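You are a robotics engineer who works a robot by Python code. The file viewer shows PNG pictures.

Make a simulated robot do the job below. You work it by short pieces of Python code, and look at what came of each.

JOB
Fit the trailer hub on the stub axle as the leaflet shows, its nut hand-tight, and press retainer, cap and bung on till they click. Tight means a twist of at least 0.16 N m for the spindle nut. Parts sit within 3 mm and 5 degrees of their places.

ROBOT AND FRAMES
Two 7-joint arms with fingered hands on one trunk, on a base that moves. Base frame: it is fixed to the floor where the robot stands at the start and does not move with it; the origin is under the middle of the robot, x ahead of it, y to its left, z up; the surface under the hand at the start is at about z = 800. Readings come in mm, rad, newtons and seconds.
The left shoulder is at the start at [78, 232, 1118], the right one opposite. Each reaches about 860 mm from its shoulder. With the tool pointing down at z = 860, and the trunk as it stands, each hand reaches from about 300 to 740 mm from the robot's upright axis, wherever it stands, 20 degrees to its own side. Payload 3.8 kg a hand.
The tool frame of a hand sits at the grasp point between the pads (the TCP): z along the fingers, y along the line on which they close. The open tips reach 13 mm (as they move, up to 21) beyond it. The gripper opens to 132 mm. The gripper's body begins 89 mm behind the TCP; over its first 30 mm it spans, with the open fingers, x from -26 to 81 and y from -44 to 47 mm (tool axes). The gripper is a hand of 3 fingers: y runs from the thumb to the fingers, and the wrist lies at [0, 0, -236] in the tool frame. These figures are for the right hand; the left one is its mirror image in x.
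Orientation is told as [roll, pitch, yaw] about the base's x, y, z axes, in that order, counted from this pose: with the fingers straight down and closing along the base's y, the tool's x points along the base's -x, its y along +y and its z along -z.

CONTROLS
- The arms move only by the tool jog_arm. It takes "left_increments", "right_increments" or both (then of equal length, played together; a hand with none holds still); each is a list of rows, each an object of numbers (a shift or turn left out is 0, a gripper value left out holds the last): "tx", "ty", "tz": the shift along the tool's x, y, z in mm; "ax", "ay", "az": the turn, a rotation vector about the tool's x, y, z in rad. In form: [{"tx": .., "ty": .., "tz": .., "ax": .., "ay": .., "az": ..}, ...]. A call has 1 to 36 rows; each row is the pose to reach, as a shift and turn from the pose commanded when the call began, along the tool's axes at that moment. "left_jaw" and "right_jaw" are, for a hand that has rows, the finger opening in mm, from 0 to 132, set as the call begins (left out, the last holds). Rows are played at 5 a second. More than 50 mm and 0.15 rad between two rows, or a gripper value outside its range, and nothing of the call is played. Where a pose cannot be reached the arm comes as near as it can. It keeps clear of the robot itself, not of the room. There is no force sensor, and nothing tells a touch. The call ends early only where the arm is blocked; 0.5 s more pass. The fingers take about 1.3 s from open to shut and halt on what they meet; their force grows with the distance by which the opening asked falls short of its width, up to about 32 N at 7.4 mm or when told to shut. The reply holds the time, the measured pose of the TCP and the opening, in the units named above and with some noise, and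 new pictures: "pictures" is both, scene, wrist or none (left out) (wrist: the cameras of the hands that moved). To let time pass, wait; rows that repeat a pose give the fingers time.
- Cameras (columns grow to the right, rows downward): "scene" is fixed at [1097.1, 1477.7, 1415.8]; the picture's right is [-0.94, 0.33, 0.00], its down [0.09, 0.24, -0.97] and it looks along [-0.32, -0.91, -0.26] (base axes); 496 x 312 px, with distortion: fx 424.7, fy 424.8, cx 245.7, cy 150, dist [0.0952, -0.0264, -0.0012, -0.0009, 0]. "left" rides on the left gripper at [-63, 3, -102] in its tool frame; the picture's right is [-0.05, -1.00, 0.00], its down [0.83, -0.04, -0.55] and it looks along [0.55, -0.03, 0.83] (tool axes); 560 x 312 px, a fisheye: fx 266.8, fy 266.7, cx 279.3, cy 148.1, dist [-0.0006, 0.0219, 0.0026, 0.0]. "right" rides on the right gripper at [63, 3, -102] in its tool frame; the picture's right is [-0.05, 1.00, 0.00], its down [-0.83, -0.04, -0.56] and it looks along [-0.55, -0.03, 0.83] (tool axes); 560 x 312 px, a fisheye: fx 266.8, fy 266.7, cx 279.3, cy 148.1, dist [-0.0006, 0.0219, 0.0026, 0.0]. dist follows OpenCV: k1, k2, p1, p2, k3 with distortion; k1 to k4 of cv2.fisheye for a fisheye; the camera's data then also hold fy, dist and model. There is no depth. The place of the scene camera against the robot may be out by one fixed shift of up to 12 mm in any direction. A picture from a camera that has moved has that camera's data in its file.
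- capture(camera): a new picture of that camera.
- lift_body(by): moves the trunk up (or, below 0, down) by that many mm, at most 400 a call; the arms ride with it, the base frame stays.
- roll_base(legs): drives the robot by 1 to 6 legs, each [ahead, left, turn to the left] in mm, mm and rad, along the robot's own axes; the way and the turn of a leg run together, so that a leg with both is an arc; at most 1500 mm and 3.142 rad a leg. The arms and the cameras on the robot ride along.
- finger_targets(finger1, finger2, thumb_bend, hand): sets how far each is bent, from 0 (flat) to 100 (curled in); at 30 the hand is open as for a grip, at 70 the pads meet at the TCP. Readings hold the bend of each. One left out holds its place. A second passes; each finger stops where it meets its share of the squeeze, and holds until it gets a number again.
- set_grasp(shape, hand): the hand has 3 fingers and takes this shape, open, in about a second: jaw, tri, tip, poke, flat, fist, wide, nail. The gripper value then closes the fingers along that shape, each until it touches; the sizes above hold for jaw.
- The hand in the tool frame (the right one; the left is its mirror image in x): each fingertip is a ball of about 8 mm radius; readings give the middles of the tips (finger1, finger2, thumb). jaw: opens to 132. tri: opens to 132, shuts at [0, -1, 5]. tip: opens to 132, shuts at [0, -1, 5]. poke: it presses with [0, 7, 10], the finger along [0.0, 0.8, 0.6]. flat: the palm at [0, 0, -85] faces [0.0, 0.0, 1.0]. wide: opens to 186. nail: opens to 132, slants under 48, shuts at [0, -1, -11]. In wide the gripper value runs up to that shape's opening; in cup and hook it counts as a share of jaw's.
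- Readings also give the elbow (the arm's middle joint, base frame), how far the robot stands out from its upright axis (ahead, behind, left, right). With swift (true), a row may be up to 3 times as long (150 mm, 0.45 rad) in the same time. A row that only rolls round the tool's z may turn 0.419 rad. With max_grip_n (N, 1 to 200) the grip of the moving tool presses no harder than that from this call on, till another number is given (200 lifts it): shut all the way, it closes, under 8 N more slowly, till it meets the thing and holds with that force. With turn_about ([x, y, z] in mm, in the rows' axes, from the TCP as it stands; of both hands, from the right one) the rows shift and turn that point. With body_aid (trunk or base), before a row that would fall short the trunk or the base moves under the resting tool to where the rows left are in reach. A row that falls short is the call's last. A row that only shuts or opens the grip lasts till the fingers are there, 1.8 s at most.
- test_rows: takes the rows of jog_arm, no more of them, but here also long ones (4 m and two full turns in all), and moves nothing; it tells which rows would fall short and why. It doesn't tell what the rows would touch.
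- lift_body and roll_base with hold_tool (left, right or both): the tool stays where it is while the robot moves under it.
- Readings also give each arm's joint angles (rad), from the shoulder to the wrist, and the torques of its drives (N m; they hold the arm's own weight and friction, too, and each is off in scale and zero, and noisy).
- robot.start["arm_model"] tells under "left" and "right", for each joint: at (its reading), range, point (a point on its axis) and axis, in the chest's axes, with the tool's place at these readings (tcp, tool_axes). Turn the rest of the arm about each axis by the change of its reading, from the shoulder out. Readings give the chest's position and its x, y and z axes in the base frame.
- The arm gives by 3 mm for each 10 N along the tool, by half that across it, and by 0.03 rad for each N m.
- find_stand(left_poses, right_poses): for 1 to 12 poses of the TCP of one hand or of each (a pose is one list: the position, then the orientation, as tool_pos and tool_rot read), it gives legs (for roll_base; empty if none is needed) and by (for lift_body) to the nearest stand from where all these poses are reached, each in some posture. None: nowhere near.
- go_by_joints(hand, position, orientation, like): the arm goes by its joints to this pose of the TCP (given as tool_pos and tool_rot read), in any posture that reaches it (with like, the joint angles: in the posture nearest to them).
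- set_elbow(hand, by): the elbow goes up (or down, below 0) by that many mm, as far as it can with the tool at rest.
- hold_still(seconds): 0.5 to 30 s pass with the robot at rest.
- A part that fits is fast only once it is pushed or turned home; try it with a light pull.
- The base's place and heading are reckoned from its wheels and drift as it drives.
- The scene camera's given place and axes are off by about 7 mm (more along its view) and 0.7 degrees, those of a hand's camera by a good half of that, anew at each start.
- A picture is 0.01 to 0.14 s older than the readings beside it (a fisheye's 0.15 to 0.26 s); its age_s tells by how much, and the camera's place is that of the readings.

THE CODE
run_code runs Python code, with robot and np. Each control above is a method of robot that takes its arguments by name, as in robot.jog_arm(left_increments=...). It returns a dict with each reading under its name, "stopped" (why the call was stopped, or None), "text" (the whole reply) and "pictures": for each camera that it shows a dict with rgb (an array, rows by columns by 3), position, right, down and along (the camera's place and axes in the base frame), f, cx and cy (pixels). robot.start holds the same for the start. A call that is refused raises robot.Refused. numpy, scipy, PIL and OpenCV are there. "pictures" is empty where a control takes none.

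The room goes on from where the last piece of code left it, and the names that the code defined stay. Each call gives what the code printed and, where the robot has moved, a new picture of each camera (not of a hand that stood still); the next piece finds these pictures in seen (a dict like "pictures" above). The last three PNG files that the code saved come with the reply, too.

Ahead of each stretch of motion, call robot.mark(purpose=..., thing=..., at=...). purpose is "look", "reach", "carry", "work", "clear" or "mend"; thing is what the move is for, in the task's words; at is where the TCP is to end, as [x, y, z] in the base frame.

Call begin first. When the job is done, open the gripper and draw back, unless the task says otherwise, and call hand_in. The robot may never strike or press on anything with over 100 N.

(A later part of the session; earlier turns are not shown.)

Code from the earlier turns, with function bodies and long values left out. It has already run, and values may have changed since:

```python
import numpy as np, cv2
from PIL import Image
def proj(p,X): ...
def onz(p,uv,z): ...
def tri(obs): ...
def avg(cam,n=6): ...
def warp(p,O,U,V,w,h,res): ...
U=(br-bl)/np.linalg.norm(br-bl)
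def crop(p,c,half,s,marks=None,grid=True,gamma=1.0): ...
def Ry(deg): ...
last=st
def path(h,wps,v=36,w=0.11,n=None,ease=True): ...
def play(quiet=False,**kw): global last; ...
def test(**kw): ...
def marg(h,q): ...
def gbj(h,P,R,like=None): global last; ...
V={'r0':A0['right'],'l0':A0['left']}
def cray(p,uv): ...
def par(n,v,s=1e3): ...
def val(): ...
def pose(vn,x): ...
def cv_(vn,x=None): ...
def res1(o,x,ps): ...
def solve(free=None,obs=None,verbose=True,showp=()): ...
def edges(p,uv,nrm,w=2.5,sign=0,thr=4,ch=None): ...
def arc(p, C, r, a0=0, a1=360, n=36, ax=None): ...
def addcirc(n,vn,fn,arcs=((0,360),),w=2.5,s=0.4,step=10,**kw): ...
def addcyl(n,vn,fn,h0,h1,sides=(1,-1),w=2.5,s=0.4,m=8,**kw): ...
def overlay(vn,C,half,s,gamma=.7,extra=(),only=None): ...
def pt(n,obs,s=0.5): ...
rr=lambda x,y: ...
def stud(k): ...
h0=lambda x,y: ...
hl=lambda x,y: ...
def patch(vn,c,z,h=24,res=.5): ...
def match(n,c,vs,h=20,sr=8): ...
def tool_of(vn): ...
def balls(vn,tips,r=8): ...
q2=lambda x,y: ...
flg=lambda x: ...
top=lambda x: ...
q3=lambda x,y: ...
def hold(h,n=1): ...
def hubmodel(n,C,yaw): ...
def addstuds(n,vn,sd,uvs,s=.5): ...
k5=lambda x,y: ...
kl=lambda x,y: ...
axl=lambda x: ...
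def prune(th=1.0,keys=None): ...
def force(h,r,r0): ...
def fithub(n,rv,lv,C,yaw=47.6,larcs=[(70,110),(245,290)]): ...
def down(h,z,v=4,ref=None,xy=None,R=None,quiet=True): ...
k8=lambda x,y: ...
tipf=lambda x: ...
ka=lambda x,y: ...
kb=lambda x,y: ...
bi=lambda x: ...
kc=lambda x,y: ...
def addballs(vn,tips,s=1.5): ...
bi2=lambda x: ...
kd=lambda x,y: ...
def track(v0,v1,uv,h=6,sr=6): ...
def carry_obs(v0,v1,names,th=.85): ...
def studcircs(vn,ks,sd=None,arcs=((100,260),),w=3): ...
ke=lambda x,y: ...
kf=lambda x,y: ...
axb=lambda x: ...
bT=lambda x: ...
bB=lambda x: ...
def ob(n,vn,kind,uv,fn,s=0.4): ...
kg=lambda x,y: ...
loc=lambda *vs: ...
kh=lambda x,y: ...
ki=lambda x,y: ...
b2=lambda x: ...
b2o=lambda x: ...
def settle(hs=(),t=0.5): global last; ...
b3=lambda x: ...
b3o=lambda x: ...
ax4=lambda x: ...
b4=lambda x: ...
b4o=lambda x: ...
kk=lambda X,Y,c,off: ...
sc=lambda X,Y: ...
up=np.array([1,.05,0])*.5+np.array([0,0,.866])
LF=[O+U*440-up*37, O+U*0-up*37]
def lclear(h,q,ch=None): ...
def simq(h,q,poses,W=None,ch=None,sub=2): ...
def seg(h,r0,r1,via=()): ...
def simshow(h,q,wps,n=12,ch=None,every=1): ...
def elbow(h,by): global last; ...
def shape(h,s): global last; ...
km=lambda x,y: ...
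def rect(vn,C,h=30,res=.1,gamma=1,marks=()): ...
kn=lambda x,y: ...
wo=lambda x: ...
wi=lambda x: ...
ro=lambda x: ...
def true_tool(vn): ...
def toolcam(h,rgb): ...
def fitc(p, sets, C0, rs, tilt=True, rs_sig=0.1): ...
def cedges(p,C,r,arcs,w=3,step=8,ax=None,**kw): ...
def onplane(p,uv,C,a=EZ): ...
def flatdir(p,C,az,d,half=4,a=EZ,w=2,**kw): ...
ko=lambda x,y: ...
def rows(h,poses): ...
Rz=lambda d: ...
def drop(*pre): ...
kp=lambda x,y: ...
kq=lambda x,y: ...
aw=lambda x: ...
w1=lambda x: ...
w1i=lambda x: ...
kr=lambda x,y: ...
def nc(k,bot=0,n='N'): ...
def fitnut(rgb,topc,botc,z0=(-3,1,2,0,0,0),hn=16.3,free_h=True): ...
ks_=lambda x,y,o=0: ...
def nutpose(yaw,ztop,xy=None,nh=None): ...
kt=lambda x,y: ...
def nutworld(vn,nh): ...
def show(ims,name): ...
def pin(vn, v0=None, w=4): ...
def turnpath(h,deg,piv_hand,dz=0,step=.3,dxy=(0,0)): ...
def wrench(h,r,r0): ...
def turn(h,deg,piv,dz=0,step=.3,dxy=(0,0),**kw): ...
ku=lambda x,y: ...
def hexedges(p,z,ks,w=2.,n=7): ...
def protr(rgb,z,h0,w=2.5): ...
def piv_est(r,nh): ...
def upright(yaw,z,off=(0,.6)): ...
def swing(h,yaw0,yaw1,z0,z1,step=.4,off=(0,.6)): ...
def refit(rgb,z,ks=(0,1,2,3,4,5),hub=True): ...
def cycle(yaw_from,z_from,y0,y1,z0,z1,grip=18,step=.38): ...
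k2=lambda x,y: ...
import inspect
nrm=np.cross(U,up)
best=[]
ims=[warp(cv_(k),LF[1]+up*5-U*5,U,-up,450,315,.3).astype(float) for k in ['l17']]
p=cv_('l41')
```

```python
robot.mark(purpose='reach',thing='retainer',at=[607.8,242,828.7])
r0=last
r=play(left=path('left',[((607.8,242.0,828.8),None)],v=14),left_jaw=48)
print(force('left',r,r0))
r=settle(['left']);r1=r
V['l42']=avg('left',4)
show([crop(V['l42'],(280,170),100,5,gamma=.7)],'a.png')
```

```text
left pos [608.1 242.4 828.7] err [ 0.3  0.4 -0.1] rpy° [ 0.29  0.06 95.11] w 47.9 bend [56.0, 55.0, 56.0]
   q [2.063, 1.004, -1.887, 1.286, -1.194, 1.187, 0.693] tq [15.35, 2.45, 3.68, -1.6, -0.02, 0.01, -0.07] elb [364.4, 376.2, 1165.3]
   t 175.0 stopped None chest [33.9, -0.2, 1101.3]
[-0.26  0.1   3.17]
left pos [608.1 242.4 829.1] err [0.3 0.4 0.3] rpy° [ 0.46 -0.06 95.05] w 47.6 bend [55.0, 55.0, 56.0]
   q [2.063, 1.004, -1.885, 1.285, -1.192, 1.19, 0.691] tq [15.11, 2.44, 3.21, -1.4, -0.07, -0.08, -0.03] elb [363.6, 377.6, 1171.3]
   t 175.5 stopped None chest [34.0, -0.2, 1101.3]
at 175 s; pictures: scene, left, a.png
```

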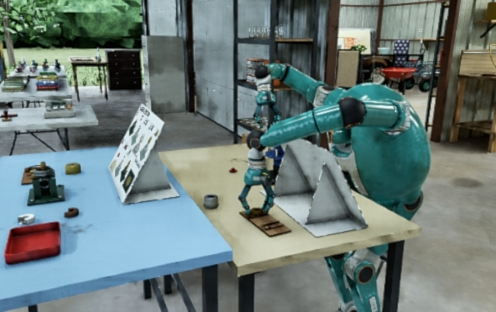

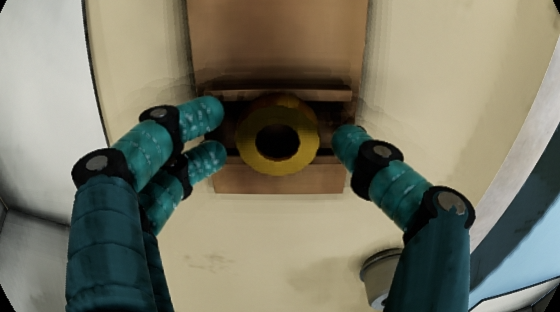

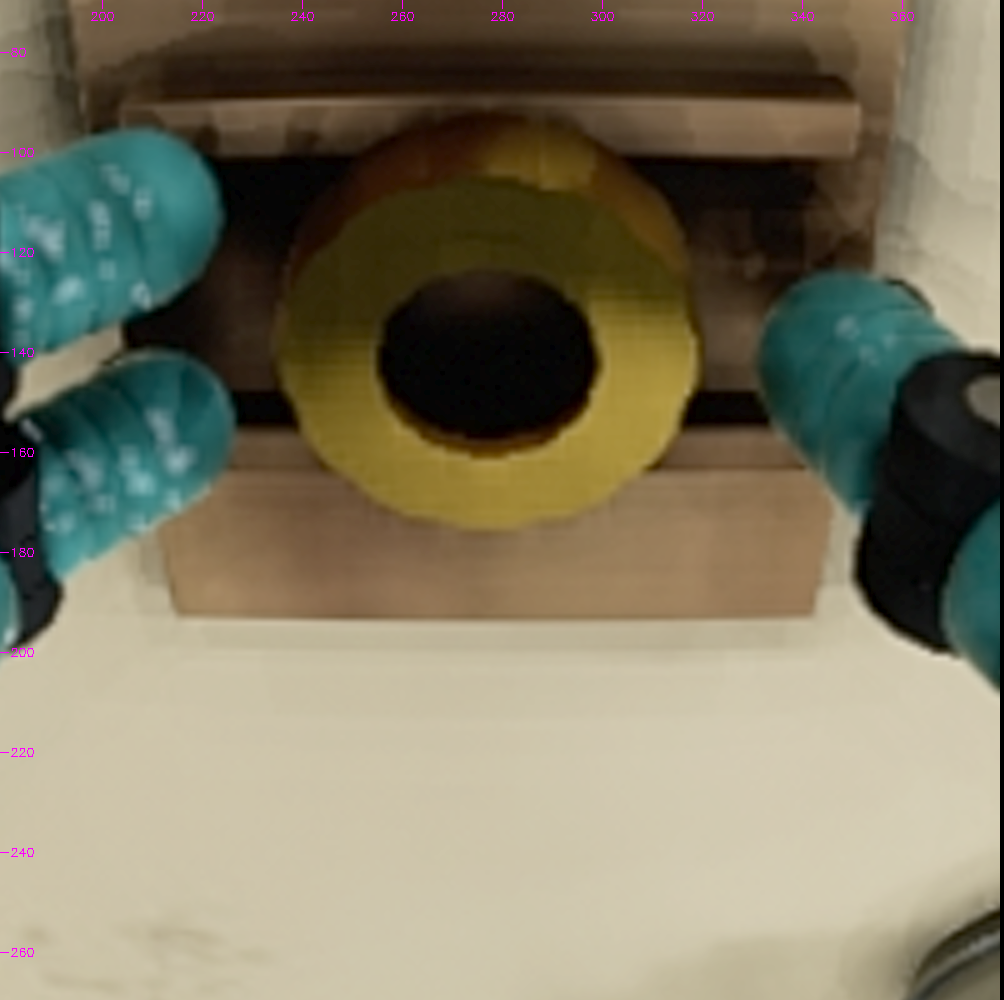

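```python
r=play(left=hold('left',1),left_jaw=0,max_grip_n=20)
print(r['left_fingertips'])
V['l43']=avg('left',4)
show([crop(V['l43'],(280,150),80,6,gamma=.7)],'a.png')
```

```text
left pos [607.5 242.4 830.5] err [-0.3  0.4  1.7] rpy° [ 0.46  0.   95.17] w 33.1 bend [59.0, 59.0, 60.0]
   q [2.065, 1.004, -1.885, 1.285, -1.19, 1.192, 0.693] tq [15.23, 3.41, 3.38, -1.35, -0.35, -0.44, 0.0] elb [363.6, 377.6, 1171.3]
   t 176.6 stopped None chest [33.8, -0.2, 1101.3]
[[-12.7, 24.5, 5.3], [11.7, 25.2, 5.3], [0.5, -26.7, 4.5]]
at 177 s; pictures: scene, left, a.png
```

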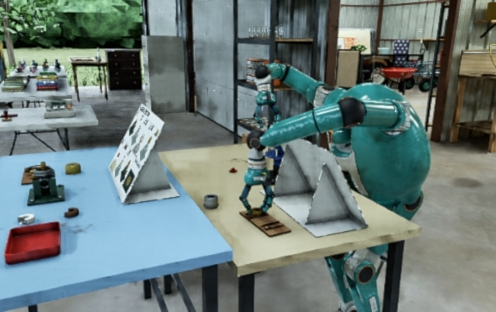

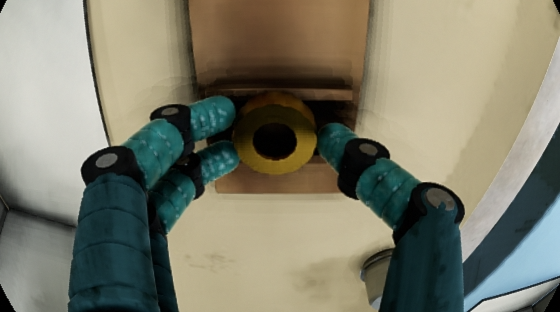

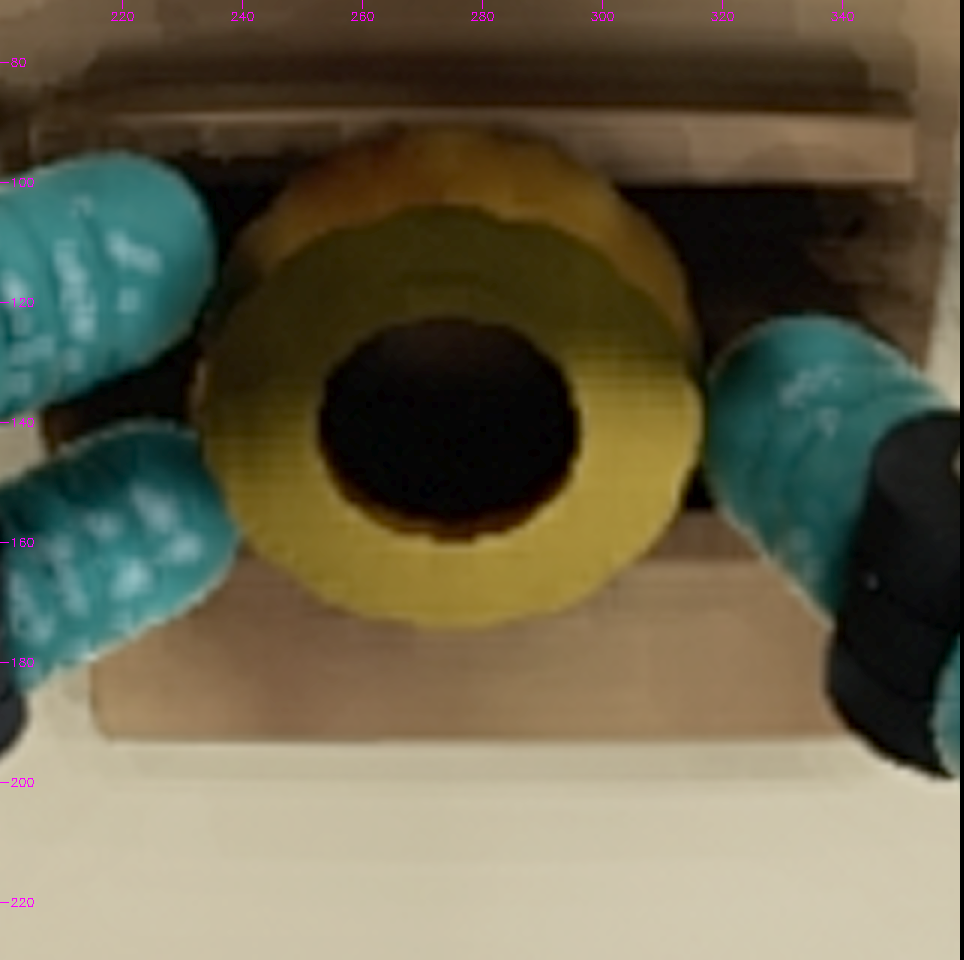

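```python
q=np.array(last['left_joint angles'])
wps=[((607.8,241,880),None),((600,200,1000),None),((565,92,1100),None),((470,5,1128),None),((385,-85,1075),None),((364.7,-105.3,1020),Ry(94))]
simshow('left',q,wps,n=16)
pp=path('left',wps,v=40);print(len(pp))
print(test(left=pp))
```

```text
[608. 241. 870.] [ 2.13  1.04 -1.87  1.31 -1.18  1.25  0.7 ] elb [ 357.  382. 1189.] clear 93 marg 0.69
   [607. 237. 911.] [ 2.2   1.05 -1.86  1.31 -1.15  1.33  0.7 ] elb [ 352.  381. 1208.] clear 120 marg 0.68
   [605. 224. 951.] [ 2.26  1.04 -1.84  1.3  -1.12  1.4   0.71] elb [ 349.  374. 1225.] clear 141 marg 0.61
   [601. 206. 989.] [ 2.32  1.02 -1.82  1.27 -1.1   1.47  0.73] elb [ 348.  364. 1241.] clear 137 marg 0.54
   [ 597.  185. 1022.] [ 2.38  0.99 -1.8   1.24 -1.07  1.53  0.76] elb [ 347.  350. 1256.] clear 139 marg 0.48
   [ 589.  156. 1054.] [ 2.43  0.93 -1.78  1.21 -1.04  1.59  0.8 ] elb [ 347.  331. 1270.] clear 144 marg 0.42
   [ 578.  123. 1081.] [ 2.48  0.87 -1.76  1.17 -1.    1.63  0.85] elb [ 347.  309. 1283.] clear 152 marg 0.37
   [ 565.   92. 1100.] [ 2.52  0.82 -1.74  1.16 -0.97  1.66  0.9 ] elb [ 345.  290. 1293.] clear 156 marg 0.35
   [ 542.   65. 1113.] [ 2.56  0.79 -1.73  1.21 -0.94  1.66  0.98] elb [ 340.  280. 1304.] clear 154 marg 0.34
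   [ 509.   38. 1123.] [ 2.61  0.78 -1.71  1.3  -0.91  1.65  1.09] elb [ 331.  274. 1317.] clear 151 marg 0.36
   [ 476.   11. 1128.] [ 2.65  0.76 -1.68  1.38 -0.87  1.63  1.2 ] elb [ 324.  266. 1328.] clear 152 marg 0.31
   [ 448.  -18. 1124.] [ 2.68  0.72 -1.67  1.43 -0.84  1.59  1.29] elb [ 320.  251. 1335.] clear 156 marg 0.29
   [ 419.  -48. 1108.] [ 2.7   0.67 -1.66  1.49 -0.83  1.53  1.39] elb [ 318.  233. 1337.] clear 161 marg 0.27
   [ 394.  -75. 1087.] [ 2.7   0.61 -1.65  1.55 -0.82  1.46  1.47] elb [ 318.  214. 1337.] clear 170 marg 0.26
   [ 377.  -93. 1060.] [ 2.69  0.56 -1.66  1.6  -0.84  1.38  1.54] elb [ 321.  198. 1332.] clear 175 marg 0.27
   [ 365. -105. 1020.] [ 2.66  0.51 -1.68  1.66 -0.88  1.29  1.59] elb [ 327.  184. 1321.] clear 176 marg 0.30
21
every row is in reach
left fingertips at the last pose, as now bent (base frame): [[339.0, -94.0, 1015.0], [340.0, -118.0, 1014.0], [391.0, -103.0, 1015.0]]
{'stopped': None, 'text': 'every row is in reach\nleft fingertips at the last pose, as now bent (base frame): [[339.0, -94.0, 1015.0], [340.0, -118.0, 1014.0], [391.0, -103.0, 1015.0]]', 'every row is in reach': '', 'left fingertips at the last pose, as now bent (base frame)': [[339.0, -94.0, 1015.0], [340.0, -118.0, 1014.0], [391.0, -103.0, 1015.0]], 'pictures': {}}
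at 177 s; pictures: scene
```

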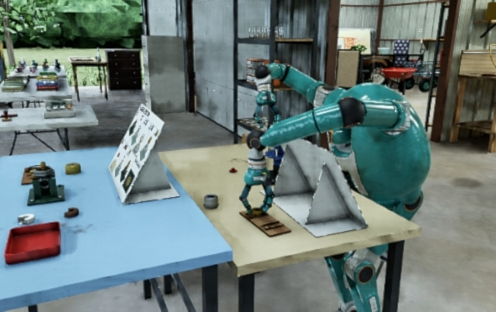

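```python
robot.mark(purpose='carry',thing='retainer',at=[364.7,-105.3,1020])
r=play(left=path('left',[((607.8,241,885),None)],v=18))
V['l44']=avg('left',4)
show([crop(V['l44'],(280,150),80,6,gamma=.7)],'a.png');print(r['left_fingertips'])
```

```text
left pos [606.8 241.7 885.1] err [-1.   0.7  0.1] rpy° [ 0.23 -0.06 95.05] w 10.0 bend [68.0, 68.0, 67.0]
   q [2.149, 1.045, -1.855, 1.304, -1.169, 1.29, 0.691] tq [17.06, 3.05, 4.43, -1.56, -0.03, 0.09, 0.0] elb [353.8, 381.5, 1193.9]
   t 177.9 stopped None chest [34.3, -0.1, 1101.2]
[[-12.0, 12.0, 4.9], [12.0, 11.4, 5.1], [0.6, -12.2, 5.2]]
at 178 s; pictures: scene, left, a.png
```

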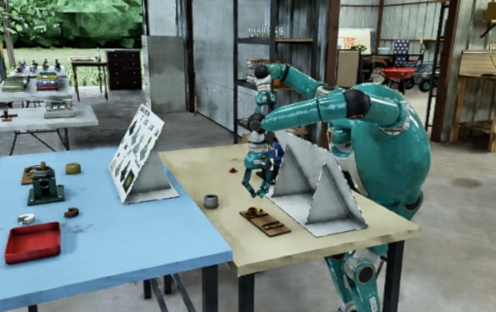

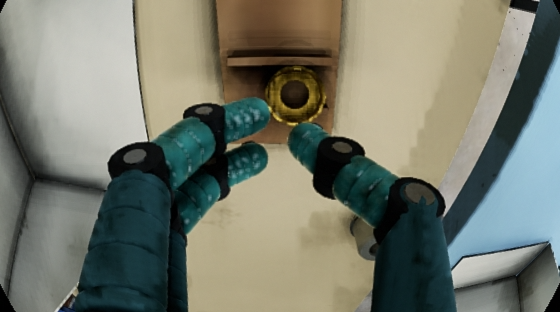

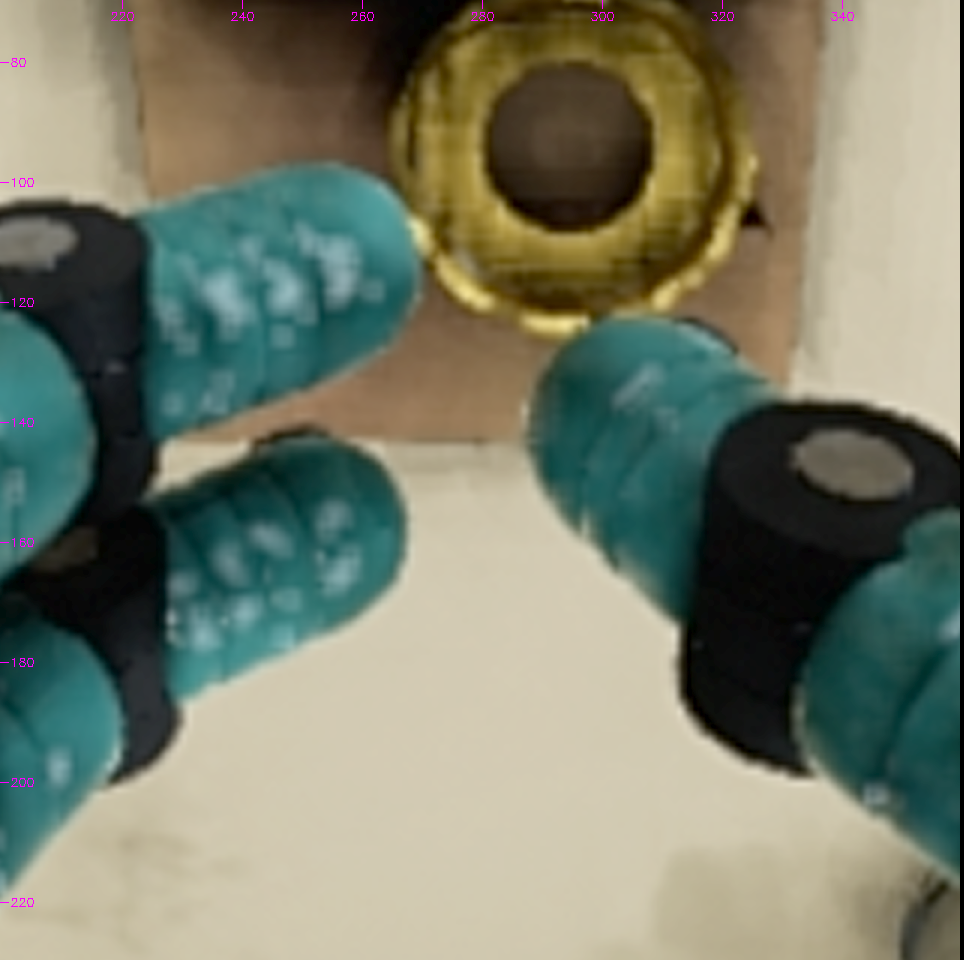

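```python
r=settle(['left'])
V['l45']=avg('left',8);V['s3']=avg('scene',8);V['r38']=avg('right',4)
show([crop(V['l45'],(290,95),50,10,gamma=.7),crop(V['s3'],(262,217),28,16,gamma=.7)],'a.png')
```

```text
left pos [606.7 241.8 884.9] err [-1.1  0.8 -0.1] rpy° [ 0.23  0.   95.23] w 0.0 bend [72.0, 72.0, 72.0]
   q [2.149, 1.045, -1.855, 1.304, -1.169, 1.29, 0.693] tq [16.18, 2.59, 4.66, -1.57, -0.05, 0.06, -0.02] elb [353.8, 381.5, 1193.9]
   t 178.6 stopped None chest [34.3, -0.1, 1101.2]
at 179 s; pictures: scene, left, a.png
```

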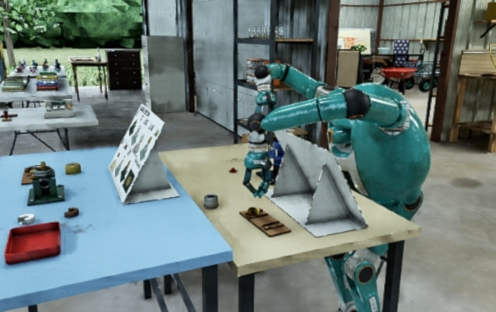

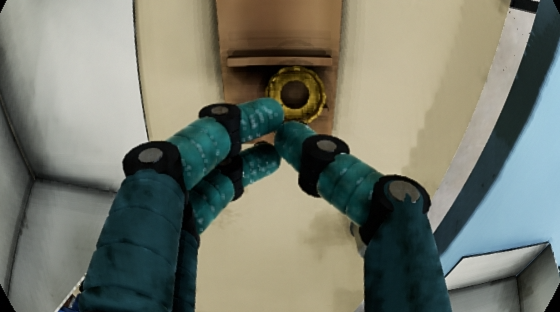

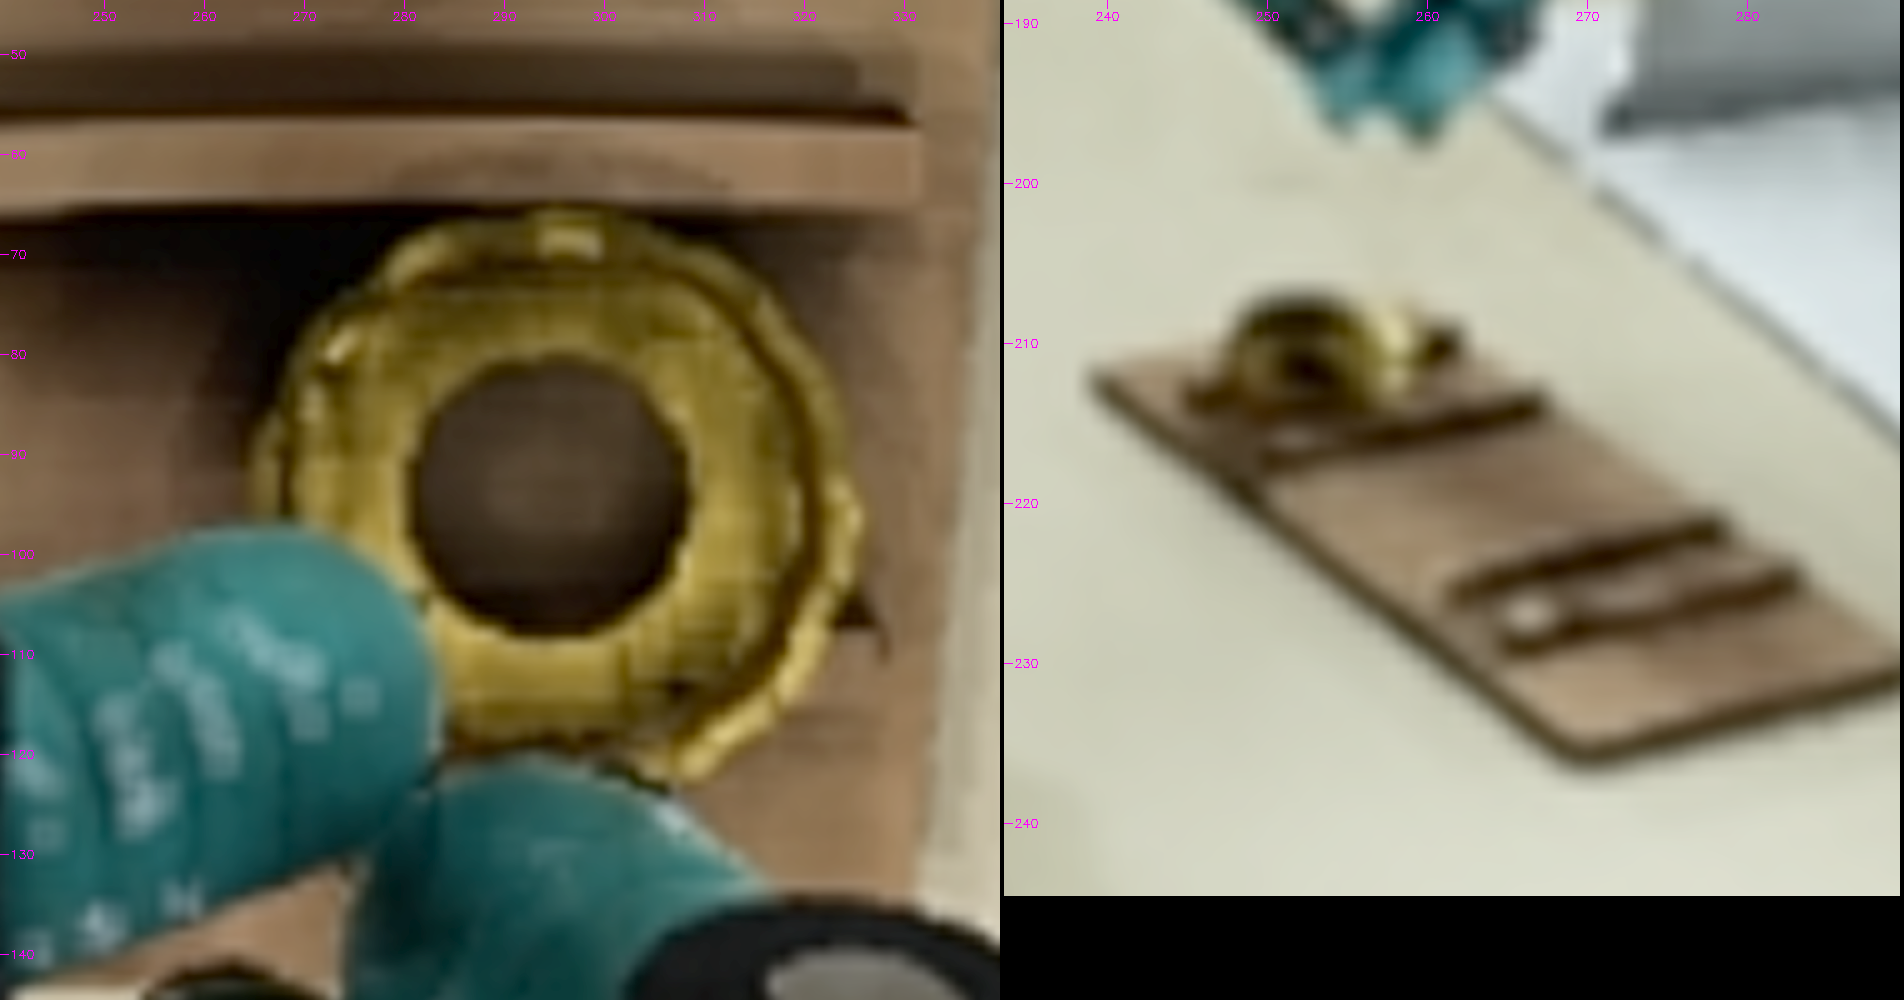

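```python
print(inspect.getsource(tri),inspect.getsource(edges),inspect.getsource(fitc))
show([crop(V['l42'],(278,132),52,9,gamma=.55),crop(V['l43'],(278,132),52,9,gamma=.55)],'a.png')
show([crop(V['l41'],(280,110),70,7,gamma=.6),crop(V['l42'],(278,135),90,5,gamma=.6)],'b.png')
p=cv_('l12');show([crop(V['l12'],proj(p,val()['RT'])[0],25,18,gamma=.6),crop(V['l13'],proj(cv_('l13'),val()['RT'])[0],30,15,gamma=.6)],'c.png')
```

```text
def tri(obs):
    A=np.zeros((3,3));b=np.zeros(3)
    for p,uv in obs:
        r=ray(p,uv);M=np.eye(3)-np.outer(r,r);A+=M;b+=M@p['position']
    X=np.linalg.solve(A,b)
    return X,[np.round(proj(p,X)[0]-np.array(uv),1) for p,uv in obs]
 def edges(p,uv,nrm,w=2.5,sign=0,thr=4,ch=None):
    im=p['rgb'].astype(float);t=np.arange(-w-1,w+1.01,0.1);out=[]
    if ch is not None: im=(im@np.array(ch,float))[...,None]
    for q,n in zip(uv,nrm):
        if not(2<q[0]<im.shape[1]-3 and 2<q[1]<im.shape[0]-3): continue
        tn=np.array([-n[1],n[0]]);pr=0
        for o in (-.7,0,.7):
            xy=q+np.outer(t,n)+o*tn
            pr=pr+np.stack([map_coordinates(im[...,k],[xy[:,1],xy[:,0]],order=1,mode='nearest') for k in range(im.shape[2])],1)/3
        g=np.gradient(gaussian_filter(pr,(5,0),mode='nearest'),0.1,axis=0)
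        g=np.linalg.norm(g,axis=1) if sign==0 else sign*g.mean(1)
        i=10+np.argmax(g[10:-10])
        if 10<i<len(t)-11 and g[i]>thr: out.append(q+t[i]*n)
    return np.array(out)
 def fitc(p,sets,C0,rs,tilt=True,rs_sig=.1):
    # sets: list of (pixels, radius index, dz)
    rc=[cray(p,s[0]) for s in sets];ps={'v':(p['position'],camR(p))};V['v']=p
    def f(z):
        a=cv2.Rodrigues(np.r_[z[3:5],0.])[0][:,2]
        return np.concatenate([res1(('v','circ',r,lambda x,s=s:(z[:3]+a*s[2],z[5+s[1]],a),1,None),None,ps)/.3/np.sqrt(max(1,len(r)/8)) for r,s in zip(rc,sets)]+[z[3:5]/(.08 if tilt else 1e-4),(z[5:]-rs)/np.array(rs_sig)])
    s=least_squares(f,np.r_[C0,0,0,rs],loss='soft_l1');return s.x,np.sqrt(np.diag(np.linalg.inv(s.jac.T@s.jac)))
at 179 s; pictures: a.png, b.png, c.png
```

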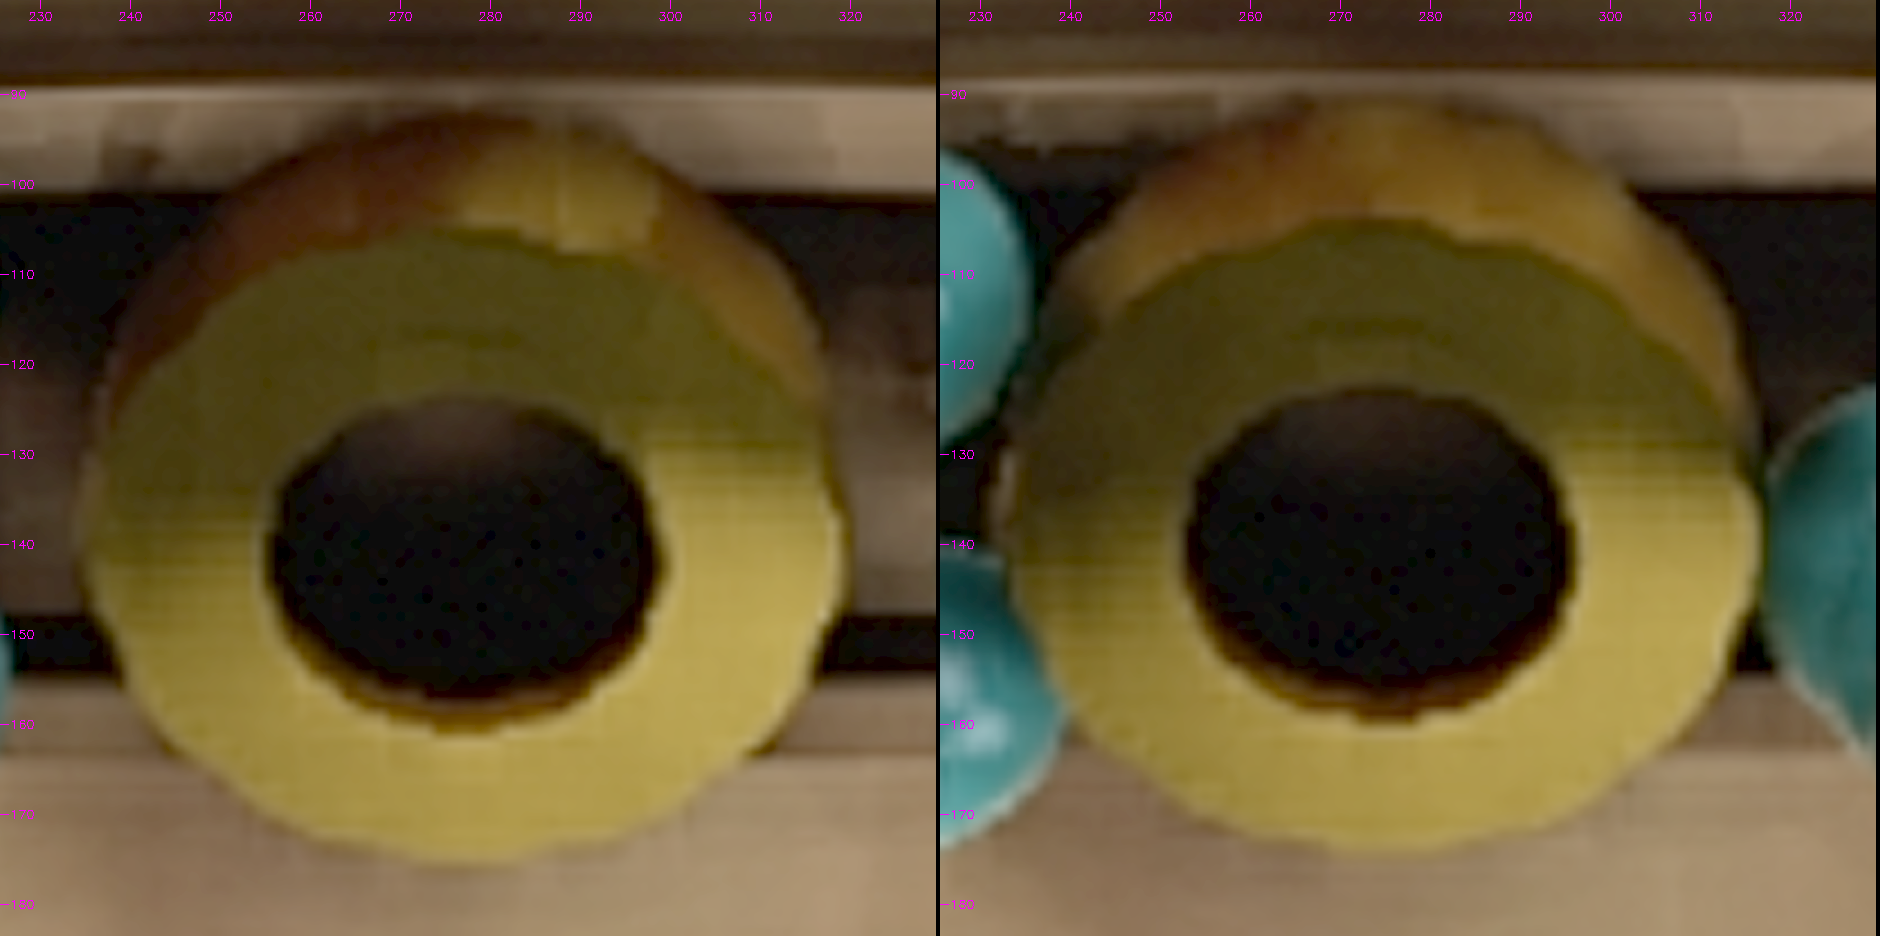

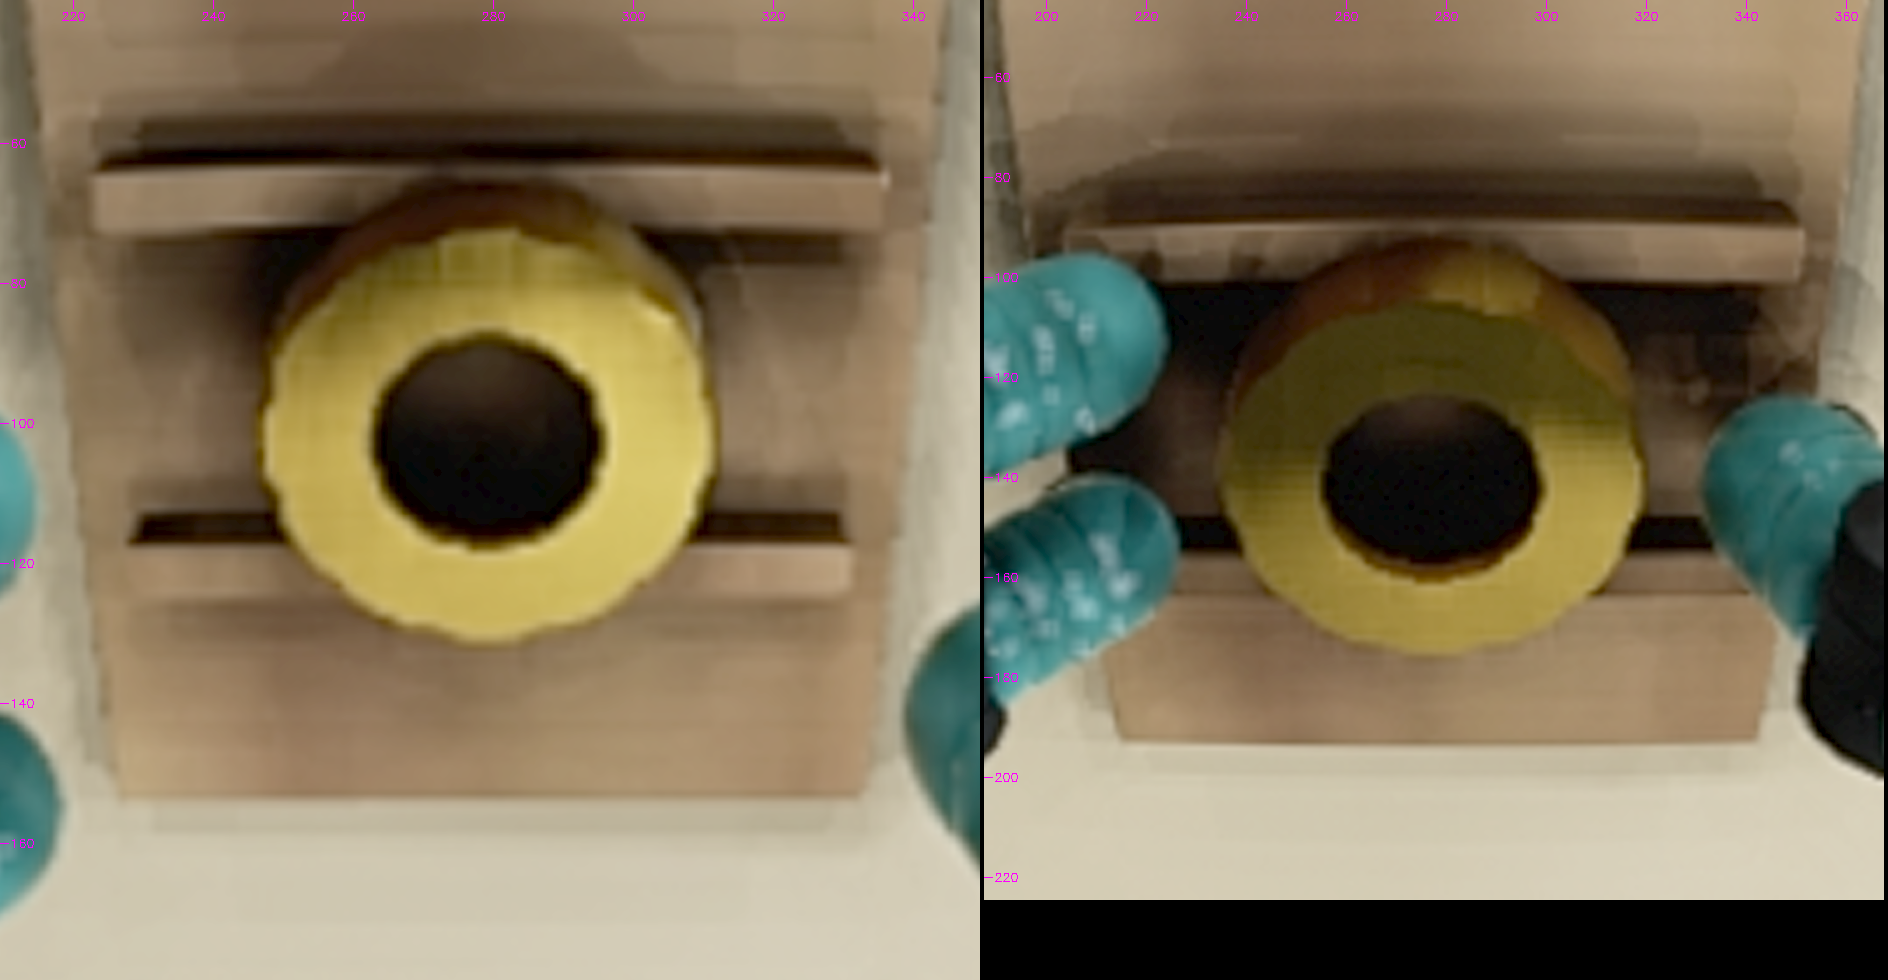

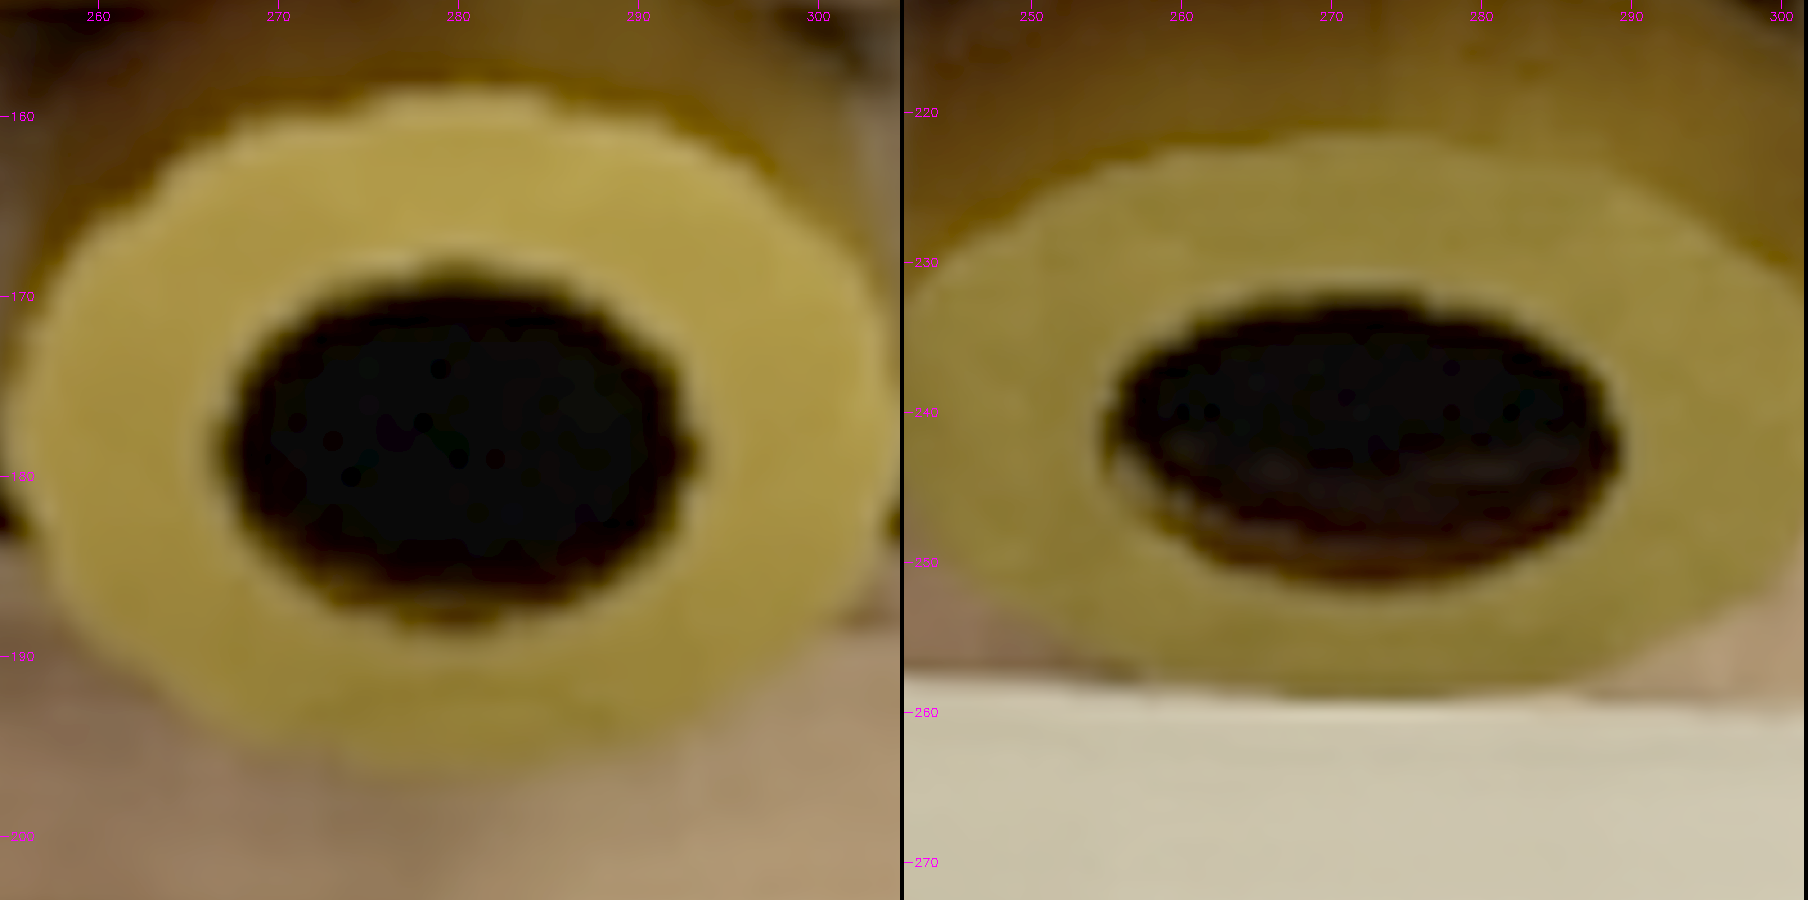

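```python
show([crop(V['l12'],(280,172),55,9,gamma=.6),crop(V['l13'],(272,228),55,9,gamma=.6)],'a.png')
show([crop(V['l45'],(280,95),62,8,gamma=.6),crop(V['l44'],(280,95),62,8,gamma=.6)],'b.png')
```

```text
at 179 s; pictures: a.png, b.png
```

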